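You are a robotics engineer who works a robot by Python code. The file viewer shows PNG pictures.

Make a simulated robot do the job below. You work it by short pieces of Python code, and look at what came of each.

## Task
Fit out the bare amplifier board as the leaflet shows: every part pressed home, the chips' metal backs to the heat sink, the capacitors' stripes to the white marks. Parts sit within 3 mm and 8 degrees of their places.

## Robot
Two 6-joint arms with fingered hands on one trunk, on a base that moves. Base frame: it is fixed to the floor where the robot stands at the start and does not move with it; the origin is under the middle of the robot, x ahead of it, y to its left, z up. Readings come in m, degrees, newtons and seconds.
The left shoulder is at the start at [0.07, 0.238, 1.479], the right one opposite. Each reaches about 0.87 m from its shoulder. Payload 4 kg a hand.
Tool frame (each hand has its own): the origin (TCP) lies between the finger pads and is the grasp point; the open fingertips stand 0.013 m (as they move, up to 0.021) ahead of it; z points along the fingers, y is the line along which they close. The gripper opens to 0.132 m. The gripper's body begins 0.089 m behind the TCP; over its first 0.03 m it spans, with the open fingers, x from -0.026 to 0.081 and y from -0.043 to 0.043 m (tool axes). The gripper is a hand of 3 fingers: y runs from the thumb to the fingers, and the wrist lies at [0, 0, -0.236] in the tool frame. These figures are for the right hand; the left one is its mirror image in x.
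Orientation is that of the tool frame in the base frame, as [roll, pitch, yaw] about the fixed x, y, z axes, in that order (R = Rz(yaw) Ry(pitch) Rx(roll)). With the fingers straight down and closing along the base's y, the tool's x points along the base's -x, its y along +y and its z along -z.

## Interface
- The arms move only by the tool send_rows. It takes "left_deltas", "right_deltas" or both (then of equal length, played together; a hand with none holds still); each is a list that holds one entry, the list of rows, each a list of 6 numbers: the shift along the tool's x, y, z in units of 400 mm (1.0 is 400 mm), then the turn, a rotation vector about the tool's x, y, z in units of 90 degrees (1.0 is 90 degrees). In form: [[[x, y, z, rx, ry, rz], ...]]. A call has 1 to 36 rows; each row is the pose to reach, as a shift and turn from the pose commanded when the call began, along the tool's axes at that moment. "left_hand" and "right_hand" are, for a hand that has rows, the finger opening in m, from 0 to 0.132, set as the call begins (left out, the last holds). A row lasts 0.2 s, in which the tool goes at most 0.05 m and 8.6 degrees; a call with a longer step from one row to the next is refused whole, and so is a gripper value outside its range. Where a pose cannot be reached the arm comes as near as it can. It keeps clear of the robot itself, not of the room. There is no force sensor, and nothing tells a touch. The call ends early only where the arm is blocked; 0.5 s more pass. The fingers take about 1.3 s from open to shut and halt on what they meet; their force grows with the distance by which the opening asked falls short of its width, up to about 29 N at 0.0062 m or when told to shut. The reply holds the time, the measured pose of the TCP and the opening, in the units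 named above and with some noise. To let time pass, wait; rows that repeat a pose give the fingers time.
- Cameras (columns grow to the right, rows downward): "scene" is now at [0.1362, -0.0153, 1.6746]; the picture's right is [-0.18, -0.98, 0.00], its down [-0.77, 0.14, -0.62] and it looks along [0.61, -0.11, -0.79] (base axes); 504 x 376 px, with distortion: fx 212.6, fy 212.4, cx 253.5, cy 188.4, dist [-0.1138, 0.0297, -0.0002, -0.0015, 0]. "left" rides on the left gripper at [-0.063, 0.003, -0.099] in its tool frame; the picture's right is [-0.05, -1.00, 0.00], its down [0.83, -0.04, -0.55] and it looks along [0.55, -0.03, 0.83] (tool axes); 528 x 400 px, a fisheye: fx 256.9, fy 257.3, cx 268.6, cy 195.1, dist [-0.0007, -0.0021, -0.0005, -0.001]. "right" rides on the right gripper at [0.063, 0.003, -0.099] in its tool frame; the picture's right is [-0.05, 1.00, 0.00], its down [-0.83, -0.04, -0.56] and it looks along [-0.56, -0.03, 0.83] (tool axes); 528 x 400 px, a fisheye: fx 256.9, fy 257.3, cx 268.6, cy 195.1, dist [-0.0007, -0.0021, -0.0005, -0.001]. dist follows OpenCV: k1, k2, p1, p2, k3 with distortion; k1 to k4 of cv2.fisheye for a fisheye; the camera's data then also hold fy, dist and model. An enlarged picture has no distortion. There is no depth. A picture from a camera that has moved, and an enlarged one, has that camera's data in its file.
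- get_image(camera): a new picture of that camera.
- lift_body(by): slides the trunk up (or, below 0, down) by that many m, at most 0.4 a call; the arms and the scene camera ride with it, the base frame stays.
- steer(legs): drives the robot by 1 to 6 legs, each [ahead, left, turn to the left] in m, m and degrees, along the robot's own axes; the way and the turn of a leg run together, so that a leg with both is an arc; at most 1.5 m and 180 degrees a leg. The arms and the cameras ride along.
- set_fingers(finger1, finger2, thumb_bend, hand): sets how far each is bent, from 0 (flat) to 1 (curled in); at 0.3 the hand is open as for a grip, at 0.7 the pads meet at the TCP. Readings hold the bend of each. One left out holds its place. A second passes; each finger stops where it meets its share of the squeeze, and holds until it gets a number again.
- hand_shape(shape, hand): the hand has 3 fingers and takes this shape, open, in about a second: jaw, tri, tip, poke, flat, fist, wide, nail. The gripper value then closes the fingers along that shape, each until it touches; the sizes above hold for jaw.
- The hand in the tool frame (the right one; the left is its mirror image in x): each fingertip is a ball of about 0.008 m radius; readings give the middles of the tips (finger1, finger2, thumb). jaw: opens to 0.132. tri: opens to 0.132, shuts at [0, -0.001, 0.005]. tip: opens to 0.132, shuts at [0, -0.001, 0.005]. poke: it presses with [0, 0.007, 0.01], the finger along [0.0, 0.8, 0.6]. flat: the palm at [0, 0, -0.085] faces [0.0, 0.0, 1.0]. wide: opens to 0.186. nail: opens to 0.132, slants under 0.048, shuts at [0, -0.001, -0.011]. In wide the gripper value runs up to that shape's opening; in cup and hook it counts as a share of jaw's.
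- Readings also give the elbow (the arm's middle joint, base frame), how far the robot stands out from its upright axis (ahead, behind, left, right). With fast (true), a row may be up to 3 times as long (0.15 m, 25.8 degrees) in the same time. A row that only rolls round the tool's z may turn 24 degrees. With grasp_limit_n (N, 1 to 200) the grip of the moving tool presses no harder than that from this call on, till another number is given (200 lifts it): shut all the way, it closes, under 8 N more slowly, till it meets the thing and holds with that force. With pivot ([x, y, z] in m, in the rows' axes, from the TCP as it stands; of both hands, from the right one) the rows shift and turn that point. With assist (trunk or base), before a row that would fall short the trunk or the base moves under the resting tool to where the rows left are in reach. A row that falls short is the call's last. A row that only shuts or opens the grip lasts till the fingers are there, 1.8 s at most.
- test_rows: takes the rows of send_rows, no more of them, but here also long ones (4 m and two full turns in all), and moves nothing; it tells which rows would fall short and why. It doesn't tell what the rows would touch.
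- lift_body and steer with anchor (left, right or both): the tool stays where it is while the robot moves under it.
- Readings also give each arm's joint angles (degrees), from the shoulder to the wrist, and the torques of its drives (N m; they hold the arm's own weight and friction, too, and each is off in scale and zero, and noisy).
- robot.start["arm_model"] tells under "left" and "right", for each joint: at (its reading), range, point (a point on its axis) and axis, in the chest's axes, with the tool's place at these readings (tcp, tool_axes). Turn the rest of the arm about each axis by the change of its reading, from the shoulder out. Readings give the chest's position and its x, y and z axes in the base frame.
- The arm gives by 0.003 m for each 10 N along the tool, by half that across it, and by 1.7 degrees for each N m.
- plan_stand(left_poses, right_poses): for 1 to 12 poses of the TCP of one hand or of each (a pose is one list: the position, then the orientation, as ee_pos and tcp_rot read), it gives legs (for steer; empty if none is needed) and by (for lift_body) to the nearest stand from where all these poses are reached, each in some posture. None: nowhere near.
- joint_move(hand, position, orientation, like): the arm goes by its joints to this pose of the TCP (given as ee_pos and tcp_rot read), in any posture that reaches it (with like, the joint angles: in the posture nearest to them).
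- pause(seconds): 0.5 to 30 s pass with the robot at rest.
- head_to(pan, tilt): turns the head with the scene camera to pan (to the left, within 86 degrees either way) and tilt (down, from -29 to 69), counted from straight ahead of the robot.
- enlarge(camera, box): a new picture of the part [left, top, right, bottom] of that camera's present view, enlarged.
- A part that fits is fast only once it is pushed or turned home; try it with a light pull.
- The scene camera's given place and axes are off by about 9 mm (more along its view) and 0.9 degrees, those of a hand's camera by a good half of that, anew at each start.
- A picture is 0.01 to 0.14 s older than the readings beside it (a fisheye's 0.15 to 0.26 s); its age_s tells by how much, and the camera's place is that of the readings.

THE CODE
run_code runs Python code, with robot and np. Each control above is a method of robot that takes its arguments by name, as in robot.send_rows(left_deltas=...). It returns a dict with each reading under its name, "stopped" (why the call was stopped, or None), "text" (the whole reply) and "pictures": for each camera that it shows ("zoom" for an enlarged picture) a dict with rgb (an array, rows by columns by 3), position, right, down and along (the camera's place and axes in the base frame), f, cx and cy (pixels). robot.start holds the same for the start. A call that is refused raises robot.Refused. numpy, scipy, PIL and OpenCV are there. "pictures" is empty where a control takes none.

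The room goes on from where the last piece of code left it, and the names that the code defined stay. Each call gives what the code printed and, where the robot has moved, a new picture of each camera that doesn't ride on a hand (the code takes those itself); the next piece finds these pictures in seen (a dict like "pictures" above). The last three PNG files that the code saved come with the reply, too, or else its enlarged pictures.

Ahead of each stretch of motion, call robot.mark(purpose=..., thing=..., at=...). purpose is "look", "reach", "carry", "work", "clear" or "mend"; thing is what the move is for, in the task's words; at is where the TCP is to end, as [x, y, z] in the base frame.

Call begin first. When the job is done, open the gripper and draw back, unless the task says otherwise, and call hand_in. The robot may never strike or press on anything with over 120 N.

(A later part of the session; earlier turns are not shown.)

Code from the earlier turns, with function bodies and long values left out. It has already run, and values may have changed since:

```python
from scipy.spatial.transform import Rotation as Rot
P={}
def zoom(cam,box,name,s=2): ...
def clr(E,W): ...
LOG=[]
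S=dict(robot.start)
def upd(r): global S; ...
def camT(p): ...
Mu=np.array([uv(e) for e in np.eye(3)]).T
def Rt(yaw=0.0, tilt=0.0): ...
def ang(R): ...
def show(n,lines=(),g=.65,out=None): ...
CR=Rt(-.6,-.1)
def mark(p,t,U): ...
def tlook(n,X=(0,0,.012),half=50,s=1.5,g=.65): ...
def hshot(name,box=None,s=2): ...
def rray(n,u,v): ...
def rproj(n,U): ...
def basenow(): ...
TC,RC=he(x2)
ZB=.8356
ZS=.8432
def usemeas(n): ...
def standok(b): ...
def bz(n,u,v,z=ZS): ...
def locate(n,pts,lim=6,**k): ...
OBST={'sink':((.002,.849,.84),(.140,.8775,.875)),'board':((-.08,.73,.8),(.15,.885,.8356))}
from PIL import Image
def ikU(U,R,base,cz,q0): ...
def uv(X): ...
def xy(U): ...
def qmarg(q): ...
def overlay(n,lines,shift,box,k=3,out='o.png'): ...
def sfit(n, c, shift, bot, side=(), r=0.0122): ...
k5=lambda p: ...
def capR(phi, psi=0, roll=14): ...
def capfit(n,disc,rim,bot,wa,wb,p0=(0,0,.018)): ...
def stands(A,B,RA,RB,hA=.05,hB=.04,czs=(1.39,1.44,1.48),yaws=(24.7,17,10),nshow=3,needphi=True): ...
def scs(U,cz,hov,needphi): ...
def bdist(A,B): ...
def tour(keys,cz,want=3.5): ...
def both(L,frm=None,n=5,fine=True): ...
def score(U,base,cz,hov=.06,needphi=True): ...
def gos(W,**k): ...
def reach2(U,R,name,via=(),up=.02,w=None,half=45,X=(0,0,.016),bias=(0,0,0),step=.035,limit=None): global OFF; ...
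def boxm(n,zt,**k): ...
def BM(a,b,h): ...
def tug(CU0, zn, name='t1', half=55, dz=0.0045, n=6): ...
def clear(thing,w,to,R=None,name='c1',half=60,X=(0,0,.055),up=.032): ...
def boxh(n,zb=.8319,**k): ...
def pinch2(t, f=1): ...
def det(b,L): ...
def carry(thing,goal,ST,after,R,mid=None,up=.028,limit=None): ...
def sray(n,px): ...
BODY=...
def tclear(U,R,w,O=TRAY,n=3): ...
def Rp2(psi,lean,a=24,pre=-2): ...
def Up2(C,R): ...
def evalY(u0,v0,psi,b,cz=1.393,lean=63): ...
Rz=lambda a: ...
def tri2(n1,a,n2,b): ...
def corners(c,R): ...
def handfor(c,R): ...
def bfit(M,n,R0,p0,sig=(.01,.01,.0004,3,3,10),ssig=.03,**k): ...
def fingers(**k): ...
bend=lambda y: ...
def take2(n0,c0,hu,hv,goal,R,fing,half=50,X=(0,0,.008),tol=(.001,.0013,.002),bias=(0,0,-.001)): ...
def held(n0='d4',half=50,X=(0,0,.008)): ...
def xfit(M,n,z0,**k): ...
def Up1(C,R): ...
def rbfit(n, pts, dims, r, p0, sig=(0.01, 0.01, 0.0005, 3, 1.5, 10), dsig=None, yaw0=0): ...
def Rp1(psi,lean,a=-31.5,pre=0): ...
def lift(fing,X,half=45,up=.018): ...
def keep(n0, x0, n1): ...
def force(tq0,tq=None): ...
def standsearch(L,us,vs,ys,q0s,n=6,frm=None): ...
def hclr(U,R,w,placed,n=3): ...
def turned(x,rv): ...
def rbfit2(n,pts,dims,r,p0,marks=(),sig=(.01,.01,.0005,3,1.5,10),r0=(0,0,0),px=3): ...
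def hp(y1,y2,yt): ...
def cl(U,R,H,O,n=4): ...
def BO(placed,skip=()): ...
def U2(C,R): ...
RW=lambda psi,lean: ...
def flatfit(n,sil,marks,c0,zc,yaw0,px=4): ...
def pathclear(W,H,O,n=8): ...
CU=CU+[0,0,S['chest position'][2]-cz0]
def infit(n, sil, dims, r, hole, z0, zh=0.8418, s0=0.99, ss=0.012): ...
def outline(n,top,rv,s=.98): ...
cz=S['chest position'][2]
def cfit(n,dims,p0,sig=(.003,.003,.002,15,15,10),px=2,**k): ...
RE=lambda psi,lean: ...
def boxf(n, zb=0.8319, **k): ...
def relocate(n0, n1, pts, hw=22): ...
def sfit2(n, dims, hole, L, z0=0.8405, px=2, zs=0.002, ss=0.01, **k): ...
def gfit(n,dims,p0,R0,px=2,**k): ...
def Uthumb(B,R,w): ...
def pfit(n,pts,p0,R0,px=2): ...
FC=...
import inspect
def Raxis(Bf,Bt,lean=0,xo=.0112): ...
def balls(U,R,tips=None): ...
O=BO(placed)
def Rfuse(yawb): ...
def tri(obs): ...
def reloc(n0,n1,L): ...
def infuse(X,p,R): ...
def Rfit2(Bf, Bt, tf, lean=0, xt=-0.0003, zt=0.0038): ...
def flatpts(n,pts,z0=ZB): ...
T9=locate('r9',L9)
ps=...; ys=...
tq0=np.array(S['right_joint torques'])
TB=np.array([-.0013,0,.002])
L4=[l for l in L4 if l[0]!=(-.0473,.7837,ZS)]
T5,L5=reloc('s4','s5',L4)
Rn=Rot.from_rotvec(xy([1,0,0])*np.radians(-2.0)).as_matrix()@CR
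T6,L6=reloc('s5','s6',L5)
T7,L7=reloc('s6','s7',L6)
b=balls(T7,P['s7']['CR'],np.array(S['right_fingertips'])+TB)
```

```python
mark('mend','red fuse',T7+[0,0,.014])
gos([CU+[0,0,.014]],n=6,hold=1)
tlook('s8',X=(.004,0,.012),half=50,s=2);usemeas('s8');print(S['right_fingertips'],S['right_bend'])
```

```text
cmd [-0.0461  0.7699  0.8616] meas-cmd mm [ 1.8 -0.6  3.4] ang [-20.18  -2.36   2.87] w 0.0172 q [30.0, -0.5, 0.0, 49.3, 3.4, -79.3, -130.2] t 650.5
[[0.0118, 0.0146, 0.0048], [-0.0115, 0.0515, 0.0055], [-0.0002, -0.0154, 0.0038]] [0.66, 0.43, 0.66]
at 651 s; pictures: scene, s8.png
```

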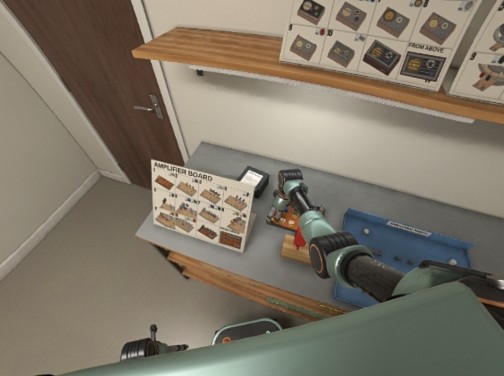

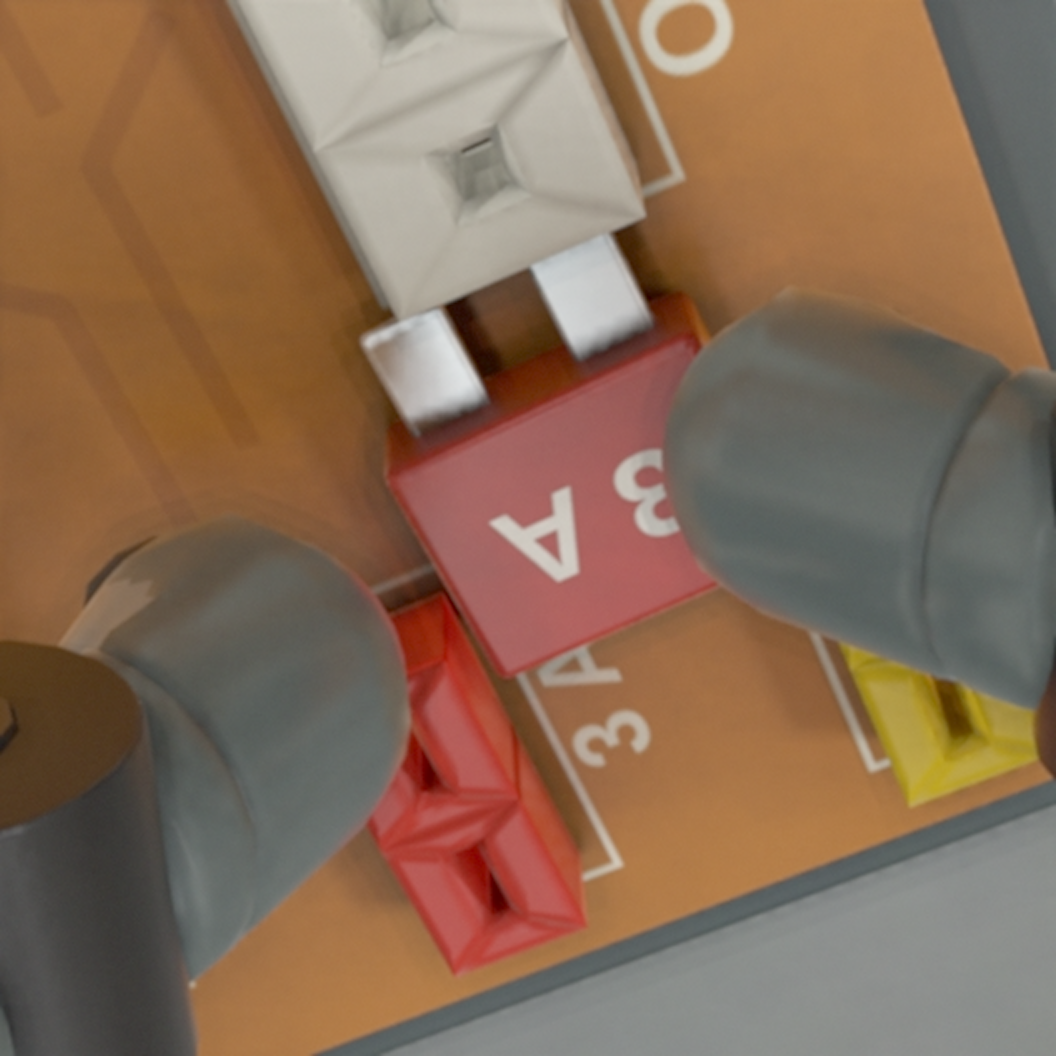

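```python
L8=[((-.0703,.7726,ZB),(620,863)),((-.0701,.7552,ZB),(872,771)),((-.0293,.752,ZB),(680,179)),((-.0684,.7836,ZS),(456,975)),((-.0684,.7745,ZS),(587,926)),((-.0275,.7682,ZS),(399,321)),((-.0275,.7539,ZS),(646,215)),((-.0175,.7539,ZS),(567,38)),((-.0175,.7682,ZS),(314,151)),((-.0683,.7534,ZS),(908,806))]
T8=locate('s8',L8);P['s8']['T']=T8
ps,ys=flatpts('s8',[(FC['lb'],(698,334)),(FC['fb'],(505,679)),(FC['mb'],(386,477)),(FC['Lo'],(359,340))])
print(balls(T8,P['s8']['CR'],np.array(S['right_fingertips'])+TB).round(4))
```

```text
s8 TCP in board frame [-0.0413  0.7672  0.8645] minus reading [ 1.6 -1.8 -0. ] minus cmd [ 4.8 -2.6  2.9] rms 1.6
s8 top [-0.0501  0.7628] blade yaw 2.4 res mm [0.2 0.1 0.2 0.1]
[[-0.0369  0.7497  0.858 ]
 [-0.0714  0.7231  0.8601]
 [-0.0377  0.782   0.858 ]]
at 651 s; pictures: none, as the robot has not moved
```

```python
fingers(finger1=.635,thumb_bend=.63)
gos([CU+[-.001,-.0026,-.0138]],n=6,hold=2)
tlook('s9',X=(.004,0,.012),half=50,s=2);usemeas('s9');print(S['right_fingertips'],S['right_joint torques'],force(tq0))
T9,L9=reloc('s6','s9',L6)
b=balls(T9,P['s9']['CR'],np.array(S['right_fingertips'])+TB);print(b.round(4),infuse(b[[0,2]],ps,Rfuse(ys)),uv(S['right_ee_pos']))
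b=balls(T9,P['s9']['CR'],np.array([[.012,.0152,.0047],[-.012,.052,.0053],[0,-.0155,.0037]])+TB);print(b.round(4),infuse(b[[0,2]],ps,Rfuse(ys)))
```

```text
tips [[0.0122, 0.0197, 0.0045], [-0.0115, 0.0515, 0.0055], [-0.0008, -0.0196, 0.0038]] [0.63, 0.43, 0.64] w 0.0258 t 651.6
cmd [-0.0471  0.7673  0.8478] meas-cmd mm [ 0.8 -2.3  4.1] ang [-20.17  -2.4    2.84] w 0.0265 q [30.5, -0.8, 0.0, 46.1, 3.2, -76.5, -130.2] t 653.2
[[0.0122, 0.0197, 0.0045], [-0.0115, 0.0515, 0.0055], [-0.0008, -0.0196, 0.0038]] [10.57, 0.56, 0.19, 5.21, 0.14, -0.07, 0.04] [ 0.4  0.4 -0.5]
8 marks [(np.int64(576), np.int64(974)), (np.int64(846), np.int64(877)), (np.int64(634), np.int64(260)), (np.int64(367), np.int64(402)), (np.int64(593), np.int64(305)), (np.int64(238), np.int64(233)), (np.int64(751), np.int64(625)), (np.int64(884), np.int64(923))]
s9 TCP in board frame [-0.0423  0.7645  0.8535] minus reading [ 2.6 -0.2  2. ] minus cmd [ 4.7 -2.8  5.7] rms 9.4
Traceback (most recent call last):
  File "code414", line 4, in <module>
    T9,L9=reloc('s6','s9',L6)
          ~~~~~^^^^^^^^^^^^^^
  File "code391", line 2, in reloc
    P[n1]['T']=meas()[0]+MB;T,L1=relocate(n0,n1,L);P[n1]['T']=T;return T,L1
                                 ~~~~~~~~^^^^^^^^^
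  File "code358", line 13, in relocate
    print(len(out),'marks',[o[1] for o in out]);return locate(n1,out),out
                                                       ~~~~~~^^^^^^^^
  File "code89", line 5, in locate
    assert e<lim,('bad fit',(rproj(n,M-T)-I).round(0));return T
           ^^^^^
AssertionError: ('bad fit', array([[  7.,  -1.],
       [  2.,  -4.],
       [  7.,  -0.],
       [-31.,  12.],
       [  9.,  -3.],
       [  5.,   4.],
       [  2.,  -2.],
       [  1.,  -8.]]))
at 653 s; pictures: scene, s9.png
```

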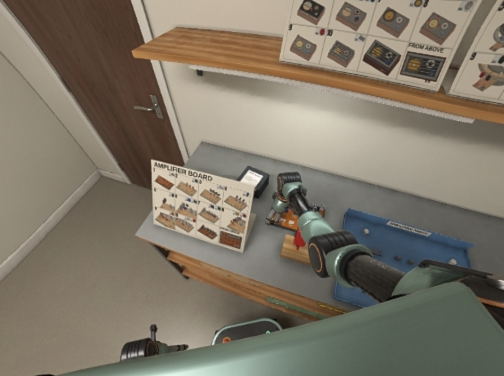

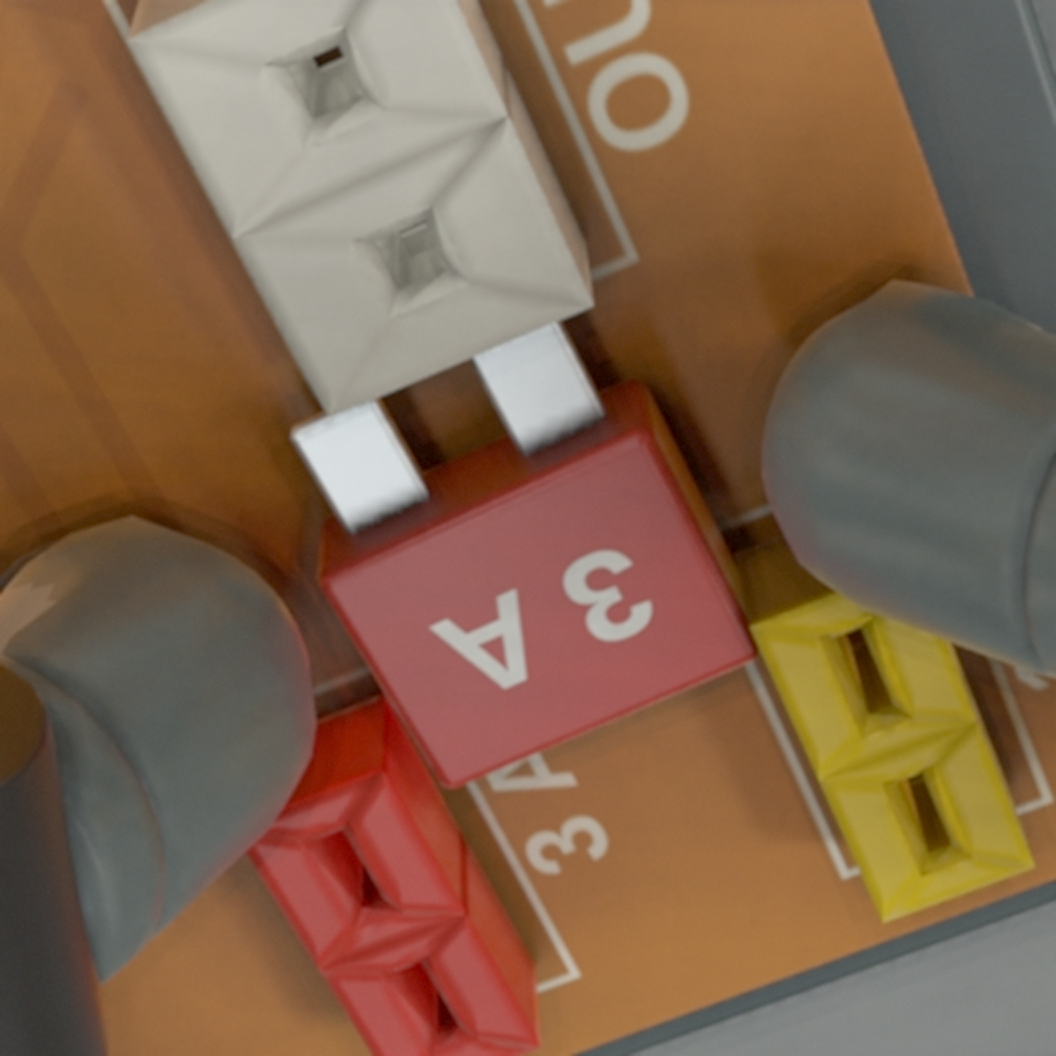

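```python
L9=[((-.0703,.7726,ZB),(577,974)),((-.0701,.7552,ZB),(845,877)),((-.0293,.752,ZB),(634,259)),((-.0275,.7682,ZS),(328,415)),((-.0275,.7539,ZS),(594,305)),((-.0175,.7682,ZS),(237,234)),((-.0472,.7535,ZS),(750,627)),((-.0683,.7534,ZS),(884,923)),((-.0683,.7443,ZS),(1033,867)),((-.0701,.7421,ZB),(1051,800)),((-.0075,.7682,ZS),(131,38))]
T9=locate('s9',L9);P['s9']['T']=T9
b=balls(T9,P['s9']['CR'],np.array(S['right_fingertips'])+TB);print(b.round(4),infuse(b[[0,2]],ps,Rfuse(ys)),uv(S['right_ee_pos']))
b=balls(T9,P['s9']['CR'],np.array([[.012,.0152,.0047],[-.012,.052,.0053],[0,-.0155,.0037]])+TB);print(b.round(4),infuse(b[[0,2]],ps,Rfuse(ys)))
```

```text
s9 TCP in board frame [-0.0429  0.7643  0.8525] minus reading [ 2.1 -0.3  1. ] minus cmd [ 4.2 -3.   4.7] rms 2.1
[[-0.0398  0.7418  0.8465]
 [-0.073   0.7202  0.8481]
 [-0.0384  0.7832  0.8458]] [[ 21.4   7.6  -9.4]
 [-19.9   6.9 -12.5]] [-0.0465  0.7658  0.8517]
[[-0.0384  0.7461  0.8461]
 [-0.0736  0.7199  0.8483]
 [-0.0391  0.7791  0.8461]] [[ 17.2   7.2 -10.9]
 [-15.8   7.1 -11.7]]
at 653 s; pictures: none, as the robot has not moved
```

```python
gos([CU+[.0008,.0006,-.0012]],n=2,hold=2)
tlook('s10',X=(.004,0,.012),half=50,s=2);usemeas('s10');print(S['right_fingertips'],S['right_joint torques'],force(tq0))
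T10,L10=reloc('s9','s10',L9)
b=balls(T10,P['s10']['CR'],np.array([[.012,.0152,.0047],[-.012,.052,.0053],[0,-.0155,.0037]])+TB);print(b.round(4),infuse(b[[0,2]],ps,Rfuse(ys)))
```

```text
cmd [-0.0463  0.7679  0.8466] meas-cmd mm [ 0.3 -1.7  3.8] ang [-20.16  -2.41   2.89] w 0.0272 q [30.8, -0.8, 0.0, 45.3, 3.2, -76.0, -130.2] t 654.5
[[0.0122, 0.0197, 0.0045], [-0.0115, 0.0515, 0.0055], [0.0007, -0.0208, 0.0036]] [9.79, 0.4, 0.22, 5.29, 0.1, -0.15, 0.06] [ 0.5 -0.2 -1. ]
8 marks [(np.int64(591), np.int64(988)), (np.int64(862), np.int64(891)), (np.int64(652), np.int64(268)), (np.int64(343), np.int64(426)), (np.int64(612), np.int64(316)), (np.int64(251), np.int64(244)), (np.int64(768), np.int64(640)), (np.int64(901), np.int64(938))]
s10 TCP in board frame [-0.0427  0.7651  0.8508] minus reading [ 2.  -0.7  0.8] minus cmd [ 3.5 -2.8  4.2] rms 2.1
[[-0.0383  0.7469  0.8444]
 [-0.0735  0.7207  0.8467]
 [-0.0389  0.7799  0.8444]] [[ 16.4   5.5 -11.1]
 [-16.6   5.4 -11.8]]
at 654 s; pictures: scene, s10.png
```

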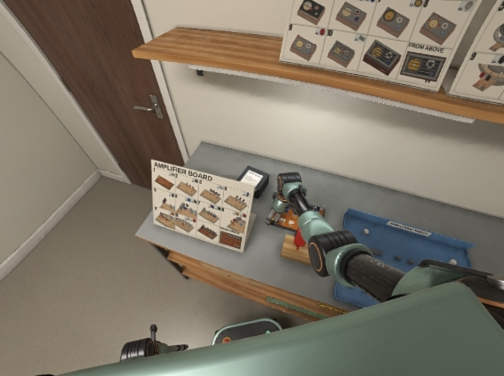

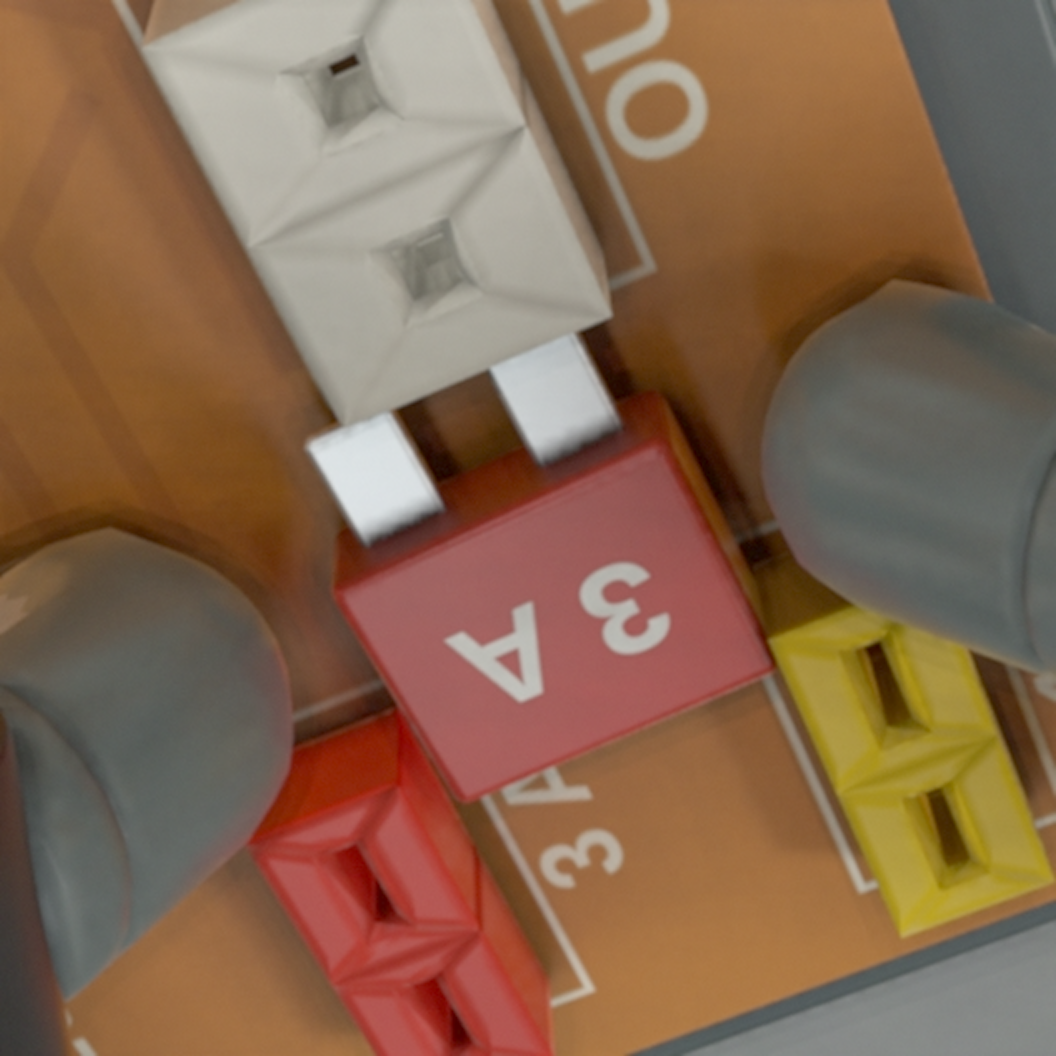

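```python
fingers(finger1=.682,thumb_bend=.677)
gos([CU+[0,0,.0003]],n=1,hold=3);print(S['right_fingertips'],S['right_bend'],force(tq0))
tlook('s11',X=(.004,0,.012),half=50,s=2);usemeas('s11')
```

```text
tips [[0.0118, 0.0131, 0.0059], [-0.0115, 0.0515, 0.0055], [0.0003, -0.0192, 0.0053]] [0.67, 0.43, 0.65] w 0.0192 t 655.5
cmd [-0.0463  0.7679  0.8469] meas-cmd mm [ 1.  -0.7  5. ] ang [-20.19  -2.34   2.81] w 0.0172 q [30.8, -0.8, 0.0, 45.5, 3.1, -76.2, -130.1] t 656.6
[[0.0115, 0.0103, 0.0059], [-0.0115, 0.0515, 0.0055], [0.0003, -0.0192, 0.0053]] [0.68, 0.43, 0.65] [-0.8 -0.1 -2.4]
at 657 s; pictures: scene, s11.png
```

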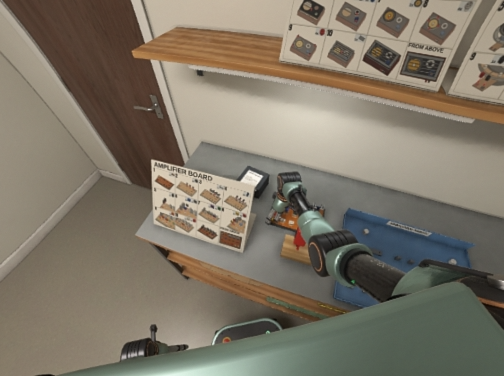

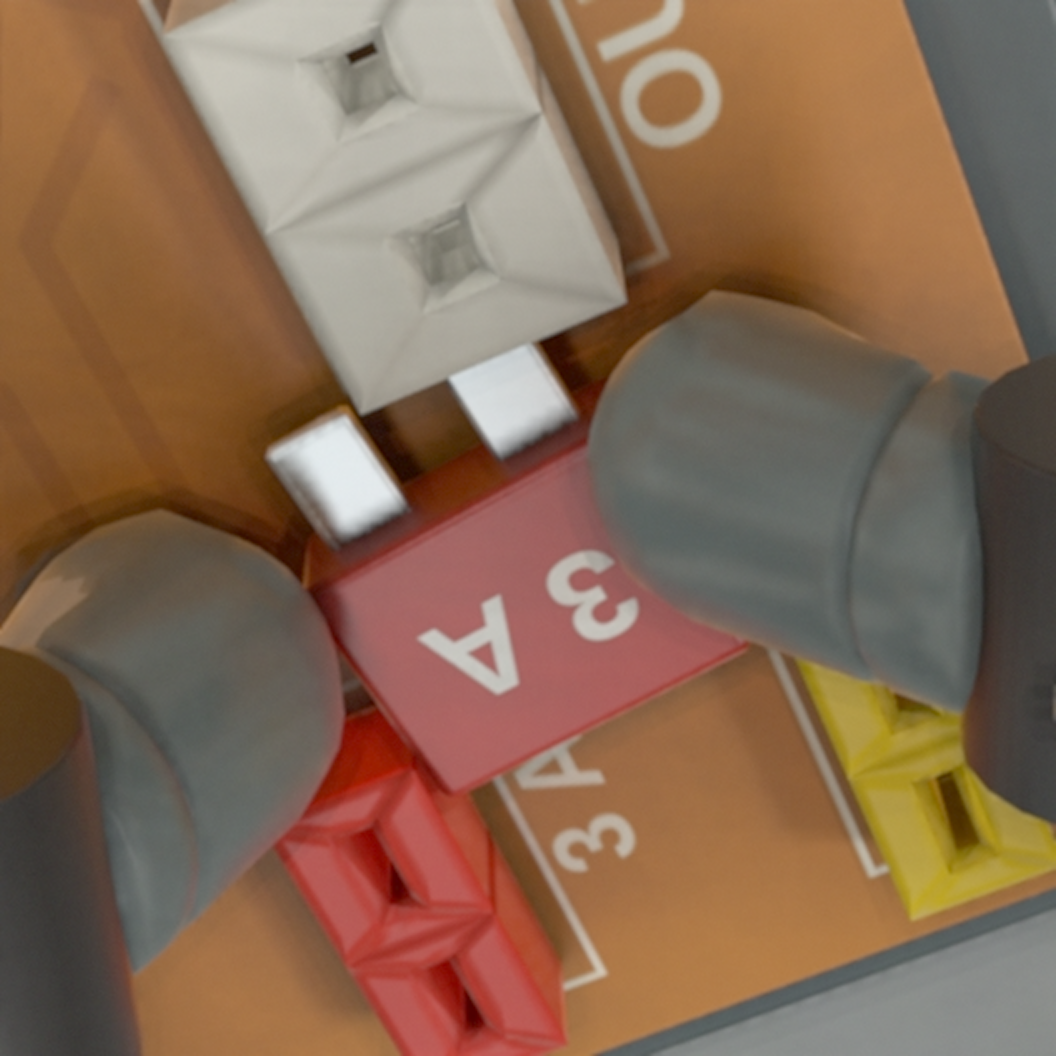

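```python
L11=[((-.0703,.7726,ZB),(603,973)),((-.0701,.7552,ZB),(872,874)),((-.0293,.752,ZB),(665,256)),((-.0275,.7682,ZS),(361,415)),((-.0275,.7539,ZS),(627,301)),((-.0175,.7682,ZS),(269,232)),((-.0683,.7534,ZS),(912,920)),((-.0075,.7682,ZS),(164,36)),((-.0684,.7745,ZS),(567,1043))]
T11=locate('s11',L11);P['s11']['T']=T11
p11,y11=flatpts('s11',[(FC['fb'],(452,797)),(FC['mb'],(310,592)),(FC['Lo'],(264,457)),(FC['Li'],(345,404))])
b=balls(T11,P['s11']['CR'],np.array(S['right_fingertips'])+TB);print(b.round(4),infuse(b[[0,2]],p11,Rfuse(y11)))
for k in('nb','fb','mb','lb','Ro','Ri','Li'): print(k,(p11+Rfuse(y11).apply(FC[k])).round(4))
print(rproj('s11',b-T11).round(0),rproj('s11',balls(T11,P['s11']['CR'])-T11).round(0))
```

```text
s11 TCP in board frame [-0.0424  0.7658  0.8524] minus reading [ 1.6 -1.1  0.9] minus cmd [ 3.9 -2.1  5.5] rms 1.7
s11 top [-0.0493  0.7644] blade yaw 7.0 res mm [0.1 0.4 0.2 0.2]
[[-0.0368  0.7524  0.8446]
 [-0.0725  0.7217  0.848 ]
 [-0.0371  0.7839  0.8443]] [[ 13.5   5.7 -11. ]
 [-17.9   5.3 -14.5]]
nb [-0.0482  0.7552  0.8423]
fb [-0.0505  0.7736  0.8423]
mb [-0.0361  0.7754  0.8423]
lb [-0.0338  0.7569  0.8423]
Ro [-0.0274  0.7594  0.839 ]
Ri [-0.028   0.7645  0.839 ]
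Li [-0.0286  0.7695  0.839 ]
[[ 731.  462.]
 [1505.  826.]
 [ 167.  692.]] [[ 733.  454.]
 [1520.  825.]
 [ 158.  688.]]
at 657 s; pictures: none, as the robot has not moved
```

```python
for l in LOG:
    t=l['right_fingertips']
    if 520<l['clock']<612 and abs(t[0][1]-t[1][1])>.008 and min(t[0][1],t[1][1])<.018: print(l['clock'],t,end=' | ')
gos([CU+[-.0005,.0008,.0055]],n=8,hold=2);print(S['right_fingertips'],S['right_bend'],force(tq0))
tlook('s12',X=(.004,0,.012),half=50,s=2);usemeas('s12')
```

```text
599.7 [[0.0124, 0.0213, 0.005], [-0.0121, 0.0129, 0.0066], [-0.0002, -0.0164, 0.0048]] | 609.6 [[0.0118, 0.0218, 0.0039], [-0.0118, 0.0133, 0.0048], [-0.0003, -0.016, 0.005]] | 611.0 [[0.0121, 0.0226, 0.0053], [-0.0115, 0.0119, 0.0051], [-0.0004, -0.0158, 0.0057]] | cmd [-0.0468  0.7687  0.8524] meas-cmd mm [ 1.1 -1.6  4.2] ang [-20.21  -2.53   2.82] w 0.0169 q [30.5, -0.7, 0.0, 46.9, 3.2, -77.4, -130.1] t 658.7
[[0.0122, 0.0116, 0.0061], [-0.0115, 0.0515, 0.0055], [0.0001, -0.0182, 0.005]] [0.68, 0.43, 0.66] [-0.9  0.2 -0.7]
at 659 s; pictures: scene, s12.png
```

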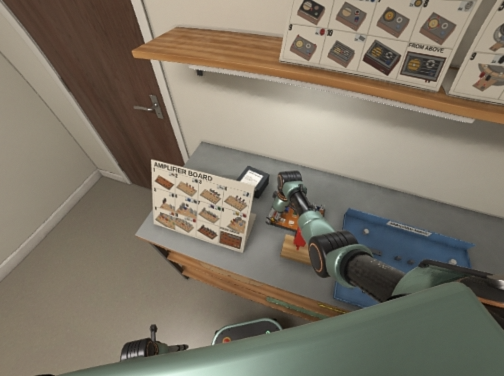

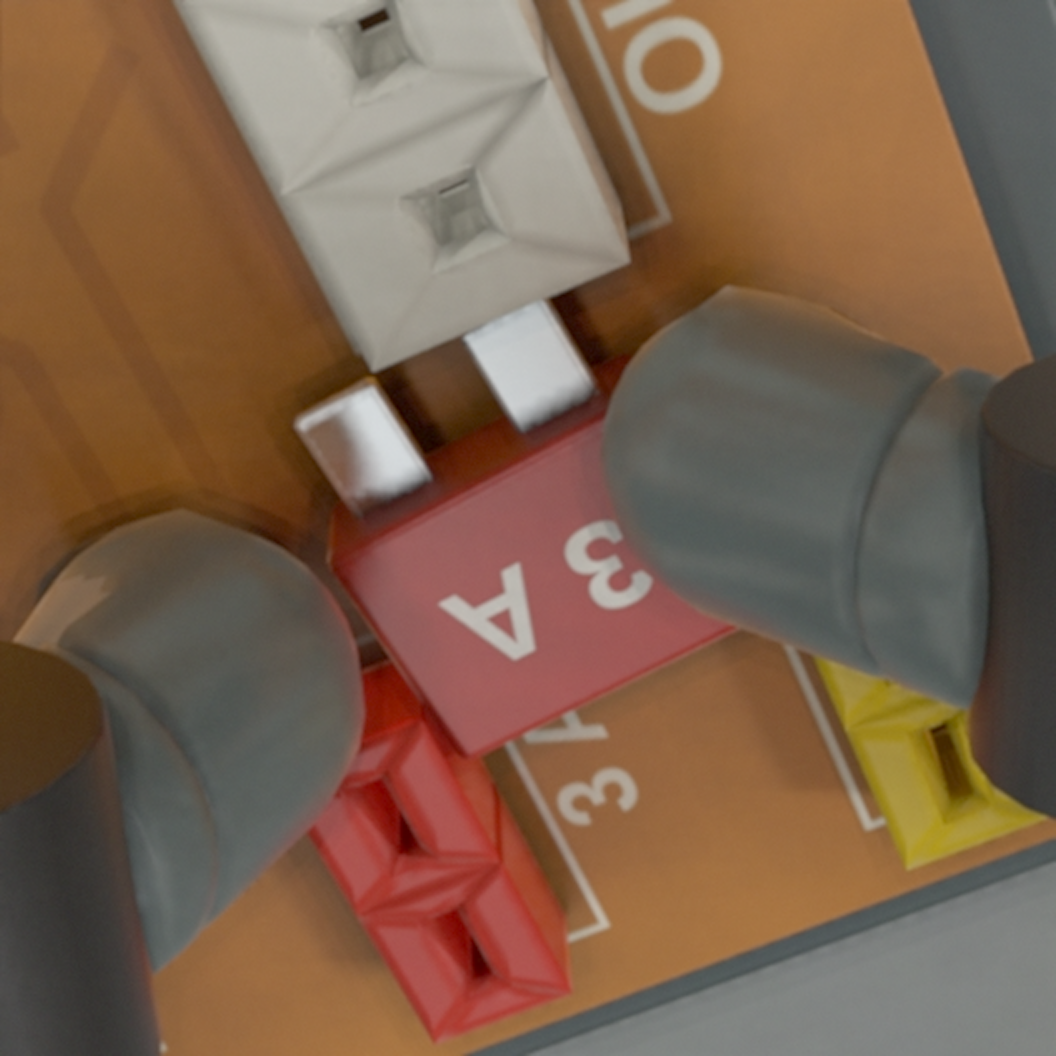

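```python
L12=[((-.0703,.7726,ZB),(605,925)),((-.0701,.7552,ZB),(868,828)),((-.0293,.752,ZB),(667,220)),((-.0275,.7682,ZS),(372,372)),((-.0275,.7539,ZS),(631,262)),((-.0175,.7682,ZS),(283,193)),((-.0683,.7534,ZS),(908,869)),((-.0684,.7745,ZS),(571,988)),((-.0684,.7836,ZS),(439,1042))]
T12=locate('s12',L12);P['s12']['T']=T12
# text marks from the flat picture s10
p10,y10=flatpts('s10',[(FC['lb'],(661,441)),(FC['fb'],(466,804)),(FC['mb'],(333,592)),(FC['nb'],(779,668)),(FC['Lo'],(305,445))])
def mk(px,z=.00335): return Rfuse(y10).inv().apply(np.r_[bz('s10',*px,z=ZB+.00335+z),ZB+.00335+z]-p10)
TX=[mk((445,641)),mk((534,602)),mk((533,700)),mk((545,461),.0004),mk((621,428),.0004),mk((371,546),.0004),mk((443,508),.0004)];print(np.round(TX,4))
pts=[(FC['fb'],(468,759)),(FC['mb'],(332,566)),(FC['Lo'],(292,423)),(FC['Li'],(373,376)),(TX[0],(439,603)),(TX[1],(521,563)),(TX[2],(524,658)),(TX[3],(526,431)),(TX[4],(596,393)),(TX[5],(359,516)),(TX[6],(430,480))]
p12,R12=pfit('s12',pts,p11,Rfuse(y11))
for k in('nb','nf','fb','ff','mb','mf','lb','lf'): print(k,(p12+R12.apply(FC[k])).round(4))
b=balls(T12,P['s12']['CR']);print(b.round(4),infuse(b[[0,2]],p12,R12))
tlook('s12b',X=(.004,0,.012),half=34,s=2)
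```

```text
s12 TCP in board frame [-0.0422  0.7663  0.8574] minus reading [ 2.2 -0.5  1.3] minus cmd [ 4.6 -2.4  5.1] rms 2.0
s10 top [-0.0501  0.7629] blade yaw 2.7 res mm [0.2 0.1 0.1 0.1 0.3]
[[-0.0056  0.0033 -0.0094]
 [-0.0005  0.0033 -0.0094]
 [-0.0031  0.0033 -0.0042]
 [ 0.003   0.0004 -0.0149]
 [ 0.0072  0.0004 -0.0148]
 [-0.0071  0.0004 -0.0147]
 [-0.0028  0.0004 -0.0149]]
s12 rms px 1.7 top [-0.0504  0.7645  0.8389]
 width [ 0.1  -1.    0.01] thick [-0.02  0.    1.  ] up [-1.   -0.1  -0.02]
nb [-0.0495  0.7553  0.8423]
nf [-0.0494  0.7552  0.8356]
fb [-0.0513  0.7738  0.8422]
ff [-0.0512  0.7738  0.8355]
mb [-0.0369  0.7752  0.8425]
mf [-0.0368  0.7752  0.8358]
lb [-0.0351  0.7567  0.8426]
lf [-0.035   0.7566  0.8359]
[[-0.0351  0.751   0.8515]
 [-0.071   0.7218  0.8551]
 [-0.0361  0.7832  0.8515]] [[ 15.   12.2 -14.2]
 [-17.1  12.4 -16.3]]
at 659 s; pictures: s12b.png
```

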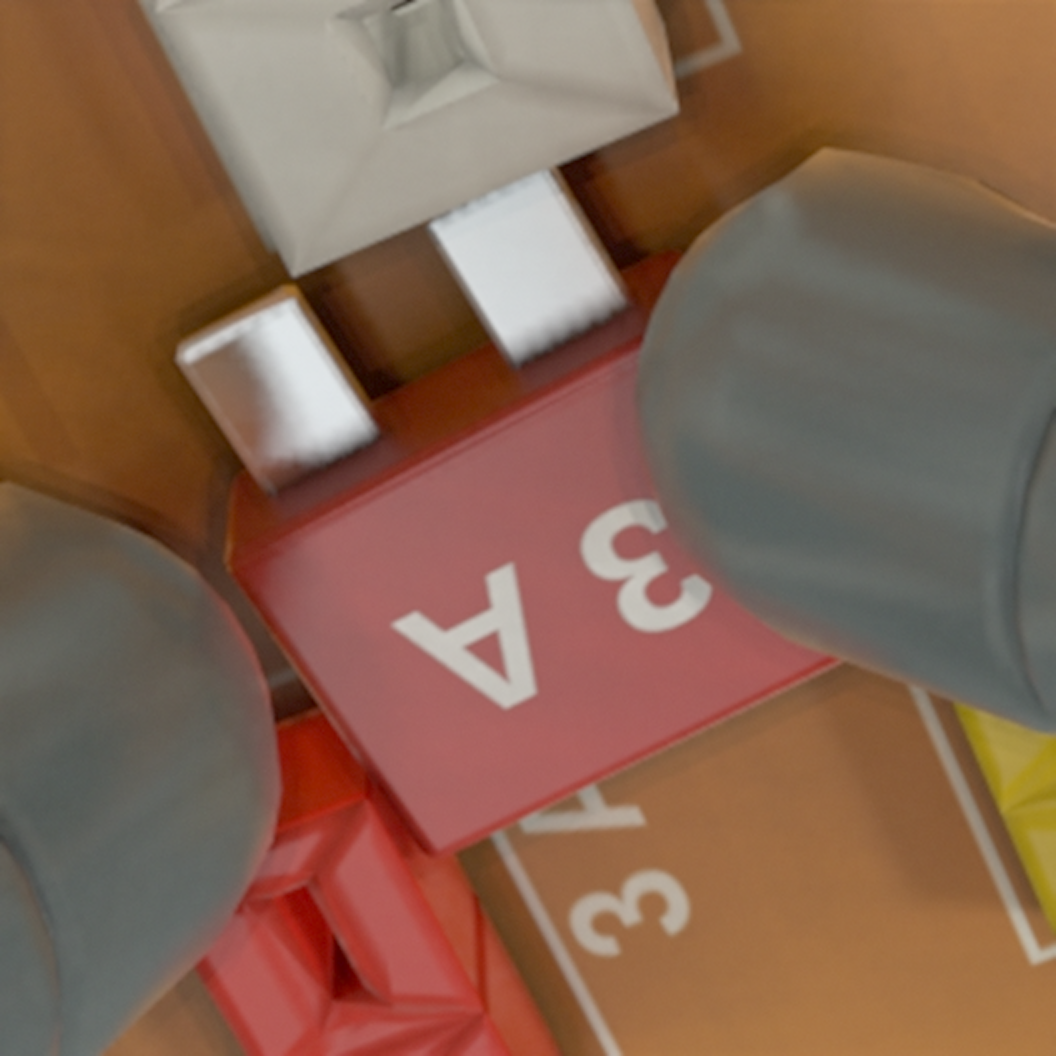

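```python
print(set(l['right_shape'] for l in LOG))
for n,px in [('q16',(940,1056)),('q16',(1056,790)),('r1',(75,1045)),('r1',(810,672)),('s8',(385,1056)),('s8',(1056,803)),('r4',(385,1056)),('r4',(1056,455)),('r4',(720,757)),('r5',(665,1056)),('r5',(830,835))]:
    o,d=rray(n,*px);o=o+P[n]['T'];print(n,'cam',o.round(3),[round(float(bz(n,*px,z=z)[0]),4) for z in(ZB,ZB-.002,ZB-.004,ZB-.006,ZB-.008,ZB-.01,ZB-.012)])
print(OBST)
hshot('w3',s=2);show('w3')
```

```text
{'tip', 'fingers'}
q16 cam [-0.046  0.693  0.972] [-0.0814, -0.0819, -0.0824, -0.0829, -0.0834, -0.084, -0.0845]
q16 cam [-0.046  0.693  0.972] [-0.0818, -0.0823, -0.0828, -0.0833, -0.0839, -0.0844, -0.0849]
r1 cam [-0.009  0.726  0.971] [-0.0795, -0.0805, -0.0815, -0.0826, -0.0836, -0.0846, -0.0857]
r1 cam [-0.009  0.726  0.971] [-0.0795, -0.0805, -0.0816, -0.0826, -0.0836, -0.0847, -0.0857]
s8 cam [0.022 0.744 0.972] [-0.0781, -0.0796, -0.081, -0.0825, -0.084, -0.0854, -0.0869]
s8 cam [0.022 0.744 0.972] [-0.0776, -0.079, -0.0805, -0.0819, -0.0834, -0.0849, -0.0863]
r4 cam [-0.009  0.716  0.962] [-0.0793, -0.0804, -0.0815, -0.0826, -0.0837, -0.0848, -0.0859]
r4 cam [-0.009  0.716  0.962] [-0.079, -0.0801, -0.0812, -0.0823, -0.0834, -0.0845, -0.0856]
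r4 cam [-0.009  0.716  0.962] [-0.0792, -0.0803, -0.0814, -0.0825, -0.0836, -0.0847, -0.0858]
r5 cam [-0.025  0.706  0.962] [-0.0806, -0.0815, -0.0824, -0.0833, -0.0842, -0.0851, -0.086]
r5 cam [-0.025  0.706  0.962] [-0.0799, -0.0808, -0.0817, -0.0826, -0.0834, -0.0843, -0.0852]
{'sink': ((0.002, 0.849, 0.84), (0.14, 0.8775, 0.875)), 'board': ((-0.08, 0.73, 0.8), (0.15, 0.885, 0.8356)), 'clip1': ((0.0189, 0.8418, 0.85), (0.0329, 0.857, 0.877)), 'tab1': ((0.0189, 0.8475, 0.87), (0.0329, 0.8513, 0.888)), 'chip1': ((0.0149, 0.843, 0.835), (0.0369, 0.85, 0.865)), 'clip2': ((0.0639, 0.8418, 0.85), (0.07790000000000001, 0.857, 0.877)), 'tab2': ((0.0639, 0.8475, 0.87), (0.07790000000000001, 0.8513, 0.888)), 'chip2': ((0.05990000000000001, 0.843, 0.835), (0.0819, 0.85, 0.865)), 'clip3': ((0.1088, 0.8418, 0.85), (0.1228, 0.857, 0.877)), 'tab3': ((0.1088, 0.8475, 0.87), (0.1228, 0.8513, 0.888)), 'chip3': ((0.1048, 0.843, 0.835), (0.1268, 0.85, 0.865))}
at 659 s; pictures: w3.png
```

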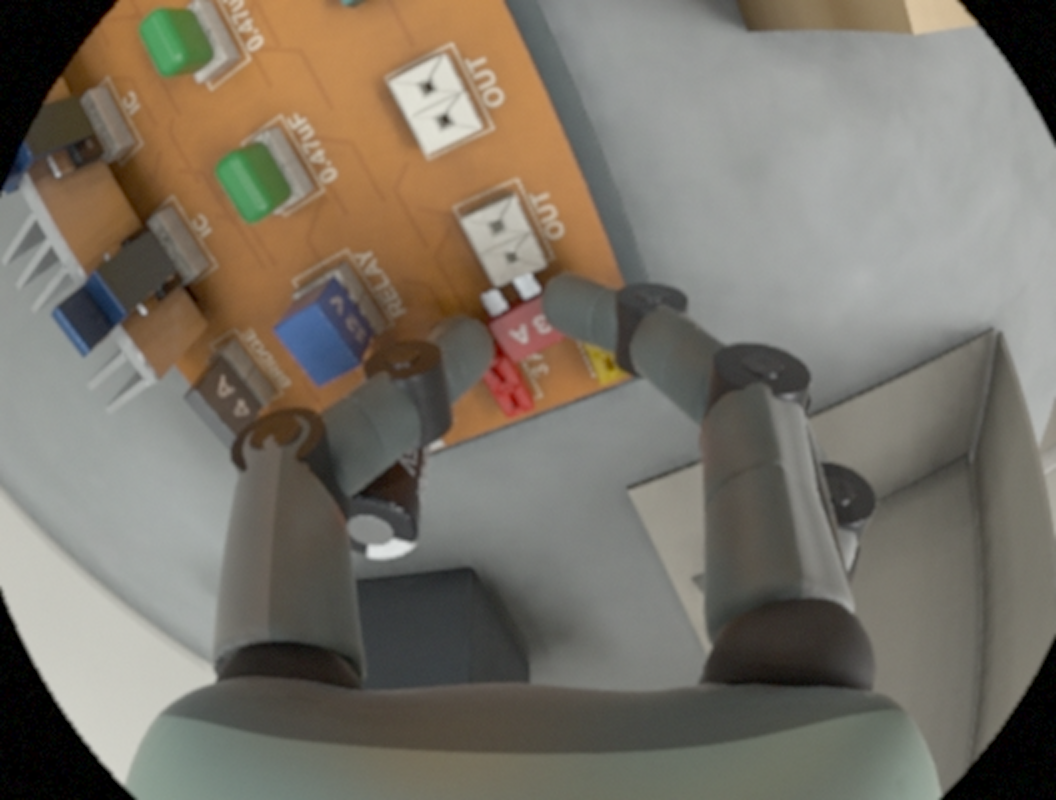

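```python
r=robot.enlarge(camera='scene',box=[205,150,305,260]);pz=r['pictures']['zoom'];Image.fromarray(pz['rgb']).save('z1.png');print(pz['rgb'].shape)
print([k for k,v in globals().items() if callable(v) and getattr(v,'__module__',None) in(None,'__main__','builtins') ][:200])
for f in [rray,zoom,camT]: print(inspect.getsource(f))
```

```text
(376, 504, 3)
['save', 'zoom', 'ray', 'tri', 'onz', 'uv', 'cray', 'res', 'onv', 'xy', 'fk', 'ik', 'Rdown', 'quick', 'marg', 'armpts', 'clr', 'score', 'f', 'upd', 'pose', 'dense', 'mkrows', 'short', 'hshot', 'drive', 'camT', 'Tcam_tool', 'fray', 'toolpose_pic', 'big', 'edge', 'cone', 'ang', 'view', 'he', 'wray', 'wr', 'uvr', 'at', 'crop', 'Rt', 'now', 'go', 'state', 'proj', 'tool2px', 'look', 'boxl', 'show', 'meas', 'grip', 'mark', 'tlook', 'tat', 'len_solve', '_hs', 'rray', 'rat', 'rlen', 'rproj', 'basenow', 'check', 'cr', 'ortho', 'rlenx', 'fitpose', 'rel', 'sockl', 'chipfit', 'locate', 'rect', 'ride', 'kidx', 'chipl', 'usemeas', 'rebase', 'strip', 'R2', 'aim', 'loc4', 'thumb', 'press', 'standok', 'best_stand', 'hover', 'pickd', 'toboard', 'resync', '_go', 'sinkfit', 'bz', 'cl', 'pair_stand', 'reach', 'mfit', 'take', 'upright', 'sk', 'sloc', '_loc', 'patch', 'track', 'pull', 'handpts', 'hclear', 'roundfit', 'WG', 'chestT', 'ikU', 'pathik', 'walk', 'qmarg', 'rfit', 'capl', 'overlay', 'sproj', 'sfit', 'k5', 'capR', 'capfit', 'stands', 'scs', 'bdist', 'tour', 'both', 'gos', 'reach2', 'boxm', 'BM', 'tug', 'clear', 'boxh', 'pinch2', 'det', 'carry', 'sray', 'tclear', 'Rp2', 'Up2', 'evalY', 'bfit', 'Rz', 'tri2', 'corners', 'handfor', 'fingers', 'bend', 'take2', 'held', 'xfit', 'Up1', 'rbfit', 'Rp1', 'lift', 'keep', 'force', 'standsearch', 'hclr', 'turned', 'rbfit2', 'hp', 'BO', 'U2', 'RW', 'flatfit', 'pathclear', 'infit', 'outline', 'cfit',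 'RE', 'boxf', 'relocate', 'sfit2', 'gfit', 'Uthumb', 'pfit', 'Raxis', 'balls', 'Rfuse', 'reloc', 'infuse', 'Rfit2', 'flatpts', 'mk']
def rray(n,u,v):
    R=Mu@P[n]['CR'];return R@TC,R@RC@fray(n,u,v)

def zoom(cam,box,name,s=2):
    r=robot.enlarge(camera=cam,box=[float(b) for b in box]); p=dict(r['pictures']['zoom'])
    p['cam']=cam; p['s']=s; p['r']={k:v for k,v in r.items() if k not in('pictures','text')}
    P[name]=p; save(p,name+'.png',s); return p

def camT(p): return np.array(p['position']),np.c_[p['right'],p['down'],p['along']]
at 659 s; pictures: z1.png
```

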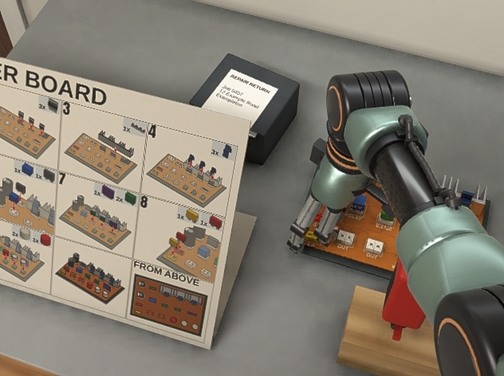

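```python
def zr(p,x,y):
    o=np.array(p['position']);d=np.array(p['along'])+np.array(p['right'])*(x-p['cx'])/p['f']+np.array(p['down'])*(y-p['cy'])/p['f'];return uv(o),Mu@d
def zz(x,y,z): o,d=zr(pz,x,y);return o+d*(z-o[2])/d[2]
A=zz(211,349,.822);B=zz(257,216,.822);print(A,B,zz(0,283,.822),'plate corner',zz(292,252,.828),'box',zz(262,165,.822),zz(298,112,.822))
o,d=zr(pz,249,120)
for z in(.95,1.0,1.03,1.06,1.1): print(z,zz(249,120,z).round(3))
def fishray(n,x,y):
    p=P[n];K=np.array([[p['f'],0,p['cx']],[0,p.get('fy',p['f']),p['cy']],[0,0,1]]);a=(np.array([x,y])/p['s']-[p['cx'],p['cy']])/p['f'];t=np.linalg.norm(a);d=np.r_[a/t*np.sin(t),np.cos(t)];R=Mu@p['CR'];return R@TC+p['T'],R@RC@d
P['w3']['T']=T12
for px in[(628,486),(995,328),(1056,380),(968,456)]:
    o,d=fishray('w3',*px);print(px,o.round(3),d.round(2),(o+d*(.822-o[2])/d[2]).round(3))
```

```text
[-0.1517  0.5839  0.822 ] [-0.1605  0.7754  0.822 ] [-0.433   0.5738  0.822 ] plate corner [-0.0992  0.7362  0.828 ] box [-0.1813  0.8571  0.822 ] [-0.162   0.9675  0.822 ]
0.95 [-0.192  0.83   0.95 ]
1.0 [-0.179  0.792  1.   ]
1.03 [-0.17   0.769  1.03 ]
1.06 [-0.162  0.746  1.06 ]
1.1 [-0.152  0.716  1.1  ]
(628, 486) [0.022 0.744 0.965] [-0.74  0.08 -0.67] [-0.138  0.76   0.822]
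(995, 328) [0.022 0.744 0.965] [-0.57 -0.64 -0.52] [-0.134  0.568  0.822]
(1056, 380) [0.022 0.744 0.965] [-0.61 -0.69 -0.39] [-0.201  0.491  0.822]
(968, 456) [0.022 0.744 0.965] [-0.74 -0.52 -0.43] [-0.226  0.568  0.822]
at 659 s; pictures: none, as the robot has not moved
```

```python
O['leaf']=((-.45,.56,.8),(-.134,.745,1.17))
def cyl(U,R,H,c=(-.0561,.8173),r=.0115,top=.8826):
    p=H[:,:3]@(Mu@R).T+U;a=np.maximum(0,np.hypot(p[:,0]-c[0],p[:,1]-c[1])-r);d=np.hypot(a,np.maximum(0,p[:,2]-top))-H[:,3];return round(d.min()*1000,1)
Ox={k:v for k,v in O.items() if k not in('C2','board')}
q0=np.array(S['right_joint angles'])
for nm,Bf,Bt,ln in[('a',(-.079,.7478,.8432),(-.079,.7812,.8436),12),('a',(-.079,.7478,.8432),(-.079,.7812,.8436),6),('c',(-.079,.7808,.8432),(-.079,.7474,.8436),-12),('c',(-.079,.7808,.8432),(-.079,.7474,.8436),-16)]:
    U_,R_,yt=Rfit2(np.array(Bf),np.array(Bt),(-.012,.0152,.0052),lean=ln,zt=.0045)
    H=np.vstack([hp(.055,.0185,-.019),BODY]);print(nm,ln,ang(R_).round(1),(Mu@R_)[:,2].round(2),cl(U_,R_,H,Ox,5),'C2',cyl(U_,R_,H),balls(U_,R_,[[.012,.055,.0053]]).round(4))
    for b in(basenow(),basenow()+[0,0,8]):
        q,e,E,W=ikU(U_,R_,b,cz,np.r_[q0[:6],-168 if nm=='a' else 10]);print('   ',q.round(0),round(e,1),round(clr(E,W),3),standok(b))
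print(BODY)
```

```text
a 12 [20.6  1.6 12. ] [-0.21 -0.01 -0.98] A1:0.9#43 A3:2.9#0 C1:29.6#13 leaf:30.2#77 wood:30.5#34 C2 4.1 [[-0.0433  0.719   0.8358]]
    [  31.   -0.    0.   43.   11.  -69. -174.] 0.0 0.037 True
    [  22.    8.    0.   56.   18.  -73. -170.] 0.0 0.028 True
a 6 [20.6  0.6  6. ] [-0.1  -0.01 -0.99] A1:1.3#43 A3:2.9#0 leaf:18.6#77 O1:30.4#21 C1:31.2#13 C2 8.1 [[-0.0427  0.719   0.8395]]
    [  35.   -3.    0.   37.    4.  -70. -170.] 0.0 0.05 True
    [  25.    5.    0.   53.   10.  -75. -167.] 0.0 0.039 True
c -12 [-158.9  -16.6    3.7] [-0.21  0.01 -0.98] leaf:0.7#79 A1:0.9#1 A3:4.2#42 C1:32.6#55 O1:40.9#4 C2 5.1 [[-0.1145  0.8098  0.8509]]
    [ 30.  -2.   0.  44.   9. -68.   8.] 0.0 0.039 True
    [ 21.   6.   0.  58.  16. -72.  12.] 0.0 0.03 True
c -16 [-158.3  -22.1    4.7] [-0.28  0.01 -0.96] A1:0.7#1 leaf:2.4#81 A3:4.2#42 C1:31.8#55 O1:40.0#5 C2 2.6 [[-0.1139  0.8098  0.8534]]
    [ 28.  -0.   0.  47.  14. -67.   5.] 0.0 0.03 True
    [ 20.   8.   0.  59.  21. -70.  10.] 0.0 0.024 True
[[-0.016 -0.031 -0.098  0.012]
 [-0.016 -0.031 -0.125  0.012]
 [-0.016  0.    -0.098  0.012]
 [-0.016  0.    -0.125  0.012]
 [-0.016  0.031 -0.098  0.012]
 [-0.016  0.031 -0.125  0.012]
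 [ 0.016 -0.031 -0.098  0.012]
 [ 0.016 -0.031 -0.125  0.012]
 [ 0.016  0.    -0.098  0.012]
 [ 0.016  0.    -0.125  0.012]
 [ 0.016  0.031 -0.098  0.012]
 [ 0.016  0.031 -0.125  0.012]
 [-0.046 -0.01  -0.098  0.   ]
 [-0.046  0.01  -0.098  0.   ]
 [-0.06  -0.012 -0.119  0.   ]
 [-0.06   0.012 -0.119  0.   ]
 [ 0.081 -0.015 -0.095  0.   ]
 [ 0.081 -0.015 -0.125  0.   ]
 [ 0.081  0.015 -0.095  0.   ]
 [ 0.081  0.015 -0.125  0.   ]
 [ 0.     0.    -0.165  0.036]
 [ 0.     0.    -0.236  0.06 ]]
at 659 s; pictures: none, as the robot has not moved
```

```python
Ua,Ra,yt=Rfit2(np.array((-.079,.7478,.8432)),np.array((-.079,.7812,.8436)),(-.012,.0152,.0052),lean=12,zt=.0045)
Z=lambda a: Rot.from_euler('z',a,degrees=True).as_matrix()
Rpush=Mu.T@Rot.from_euler('y',12,degrees=True).as_matrix()@Mu@Rt(-80)
Ls_=[(Ua,Ra),((.483,.573,.84),Z(-13)@Ra),((.483,.573,.839),RE(-13,-62)),((-.058,.779,.86),RE(-90,28)),((-.045,.7645,.856),Rpush)]
qs=[[30,0,0,45,10,-70,-168],[-20,30,0,70,20,-80,-165],[-11,22,0,63,-23,-95,-155],[20,0,0,60,0,-60,-80],[30,0,0,45,0,-70,-70]]
for (U_,R_),q in zip(Ls_,qs):
    q,e,E,W=ikU(U_,R_,basenow(),cz,np.array(q,float));print(q.round(0),round(e,1),round(clr(E,W),3))
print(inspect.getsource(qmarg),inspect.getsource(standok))
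standsearch(Ls_,np.arange(.03,.2,.03),[.171,.185,.2],[30,36,42,48],qs,n=8)
```

```text
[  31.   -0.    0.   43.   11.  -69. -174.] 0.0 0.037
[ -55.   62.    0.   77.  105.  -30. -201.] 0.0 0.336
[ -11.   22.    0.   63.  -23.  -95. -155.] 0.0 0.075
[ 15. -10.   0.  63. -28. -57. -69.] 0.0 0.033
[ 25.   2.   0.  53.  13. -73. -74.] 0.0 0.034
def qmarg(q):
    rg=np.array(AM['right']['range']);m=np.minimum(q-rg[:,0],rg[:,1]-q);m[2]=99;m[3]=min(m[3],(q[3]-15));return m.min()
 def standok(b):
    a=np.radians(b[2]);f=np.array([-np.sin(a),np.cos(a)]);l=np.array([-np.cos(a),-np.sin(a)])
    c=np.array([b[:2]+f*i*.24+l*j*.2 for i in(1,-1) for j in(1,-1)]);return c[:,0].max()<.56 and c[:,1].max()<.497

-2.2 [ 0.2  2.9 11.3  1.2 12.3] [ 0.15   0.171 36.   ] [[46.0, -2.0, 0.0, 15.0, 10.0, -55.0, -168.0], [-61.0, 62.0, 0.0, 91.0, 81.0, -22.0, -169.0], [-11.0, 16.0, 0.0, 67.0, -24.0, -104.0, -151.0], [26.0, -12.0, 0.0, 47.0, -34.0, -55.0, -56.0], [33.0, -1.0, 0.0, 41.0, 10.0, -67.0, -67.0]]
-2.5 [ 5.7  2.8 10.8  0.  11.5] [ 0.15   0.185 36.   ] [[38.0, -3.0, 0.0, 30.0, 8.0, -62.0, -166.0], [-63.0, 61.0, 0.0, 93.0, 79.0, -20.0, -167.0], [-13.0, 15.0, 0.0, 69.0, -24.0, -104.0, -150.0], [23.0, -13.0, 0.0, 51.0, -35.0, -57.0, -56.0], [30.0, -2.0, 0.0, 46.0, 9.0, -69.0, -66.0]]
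at 659 s; pictures: none, as the robot has not moved
```

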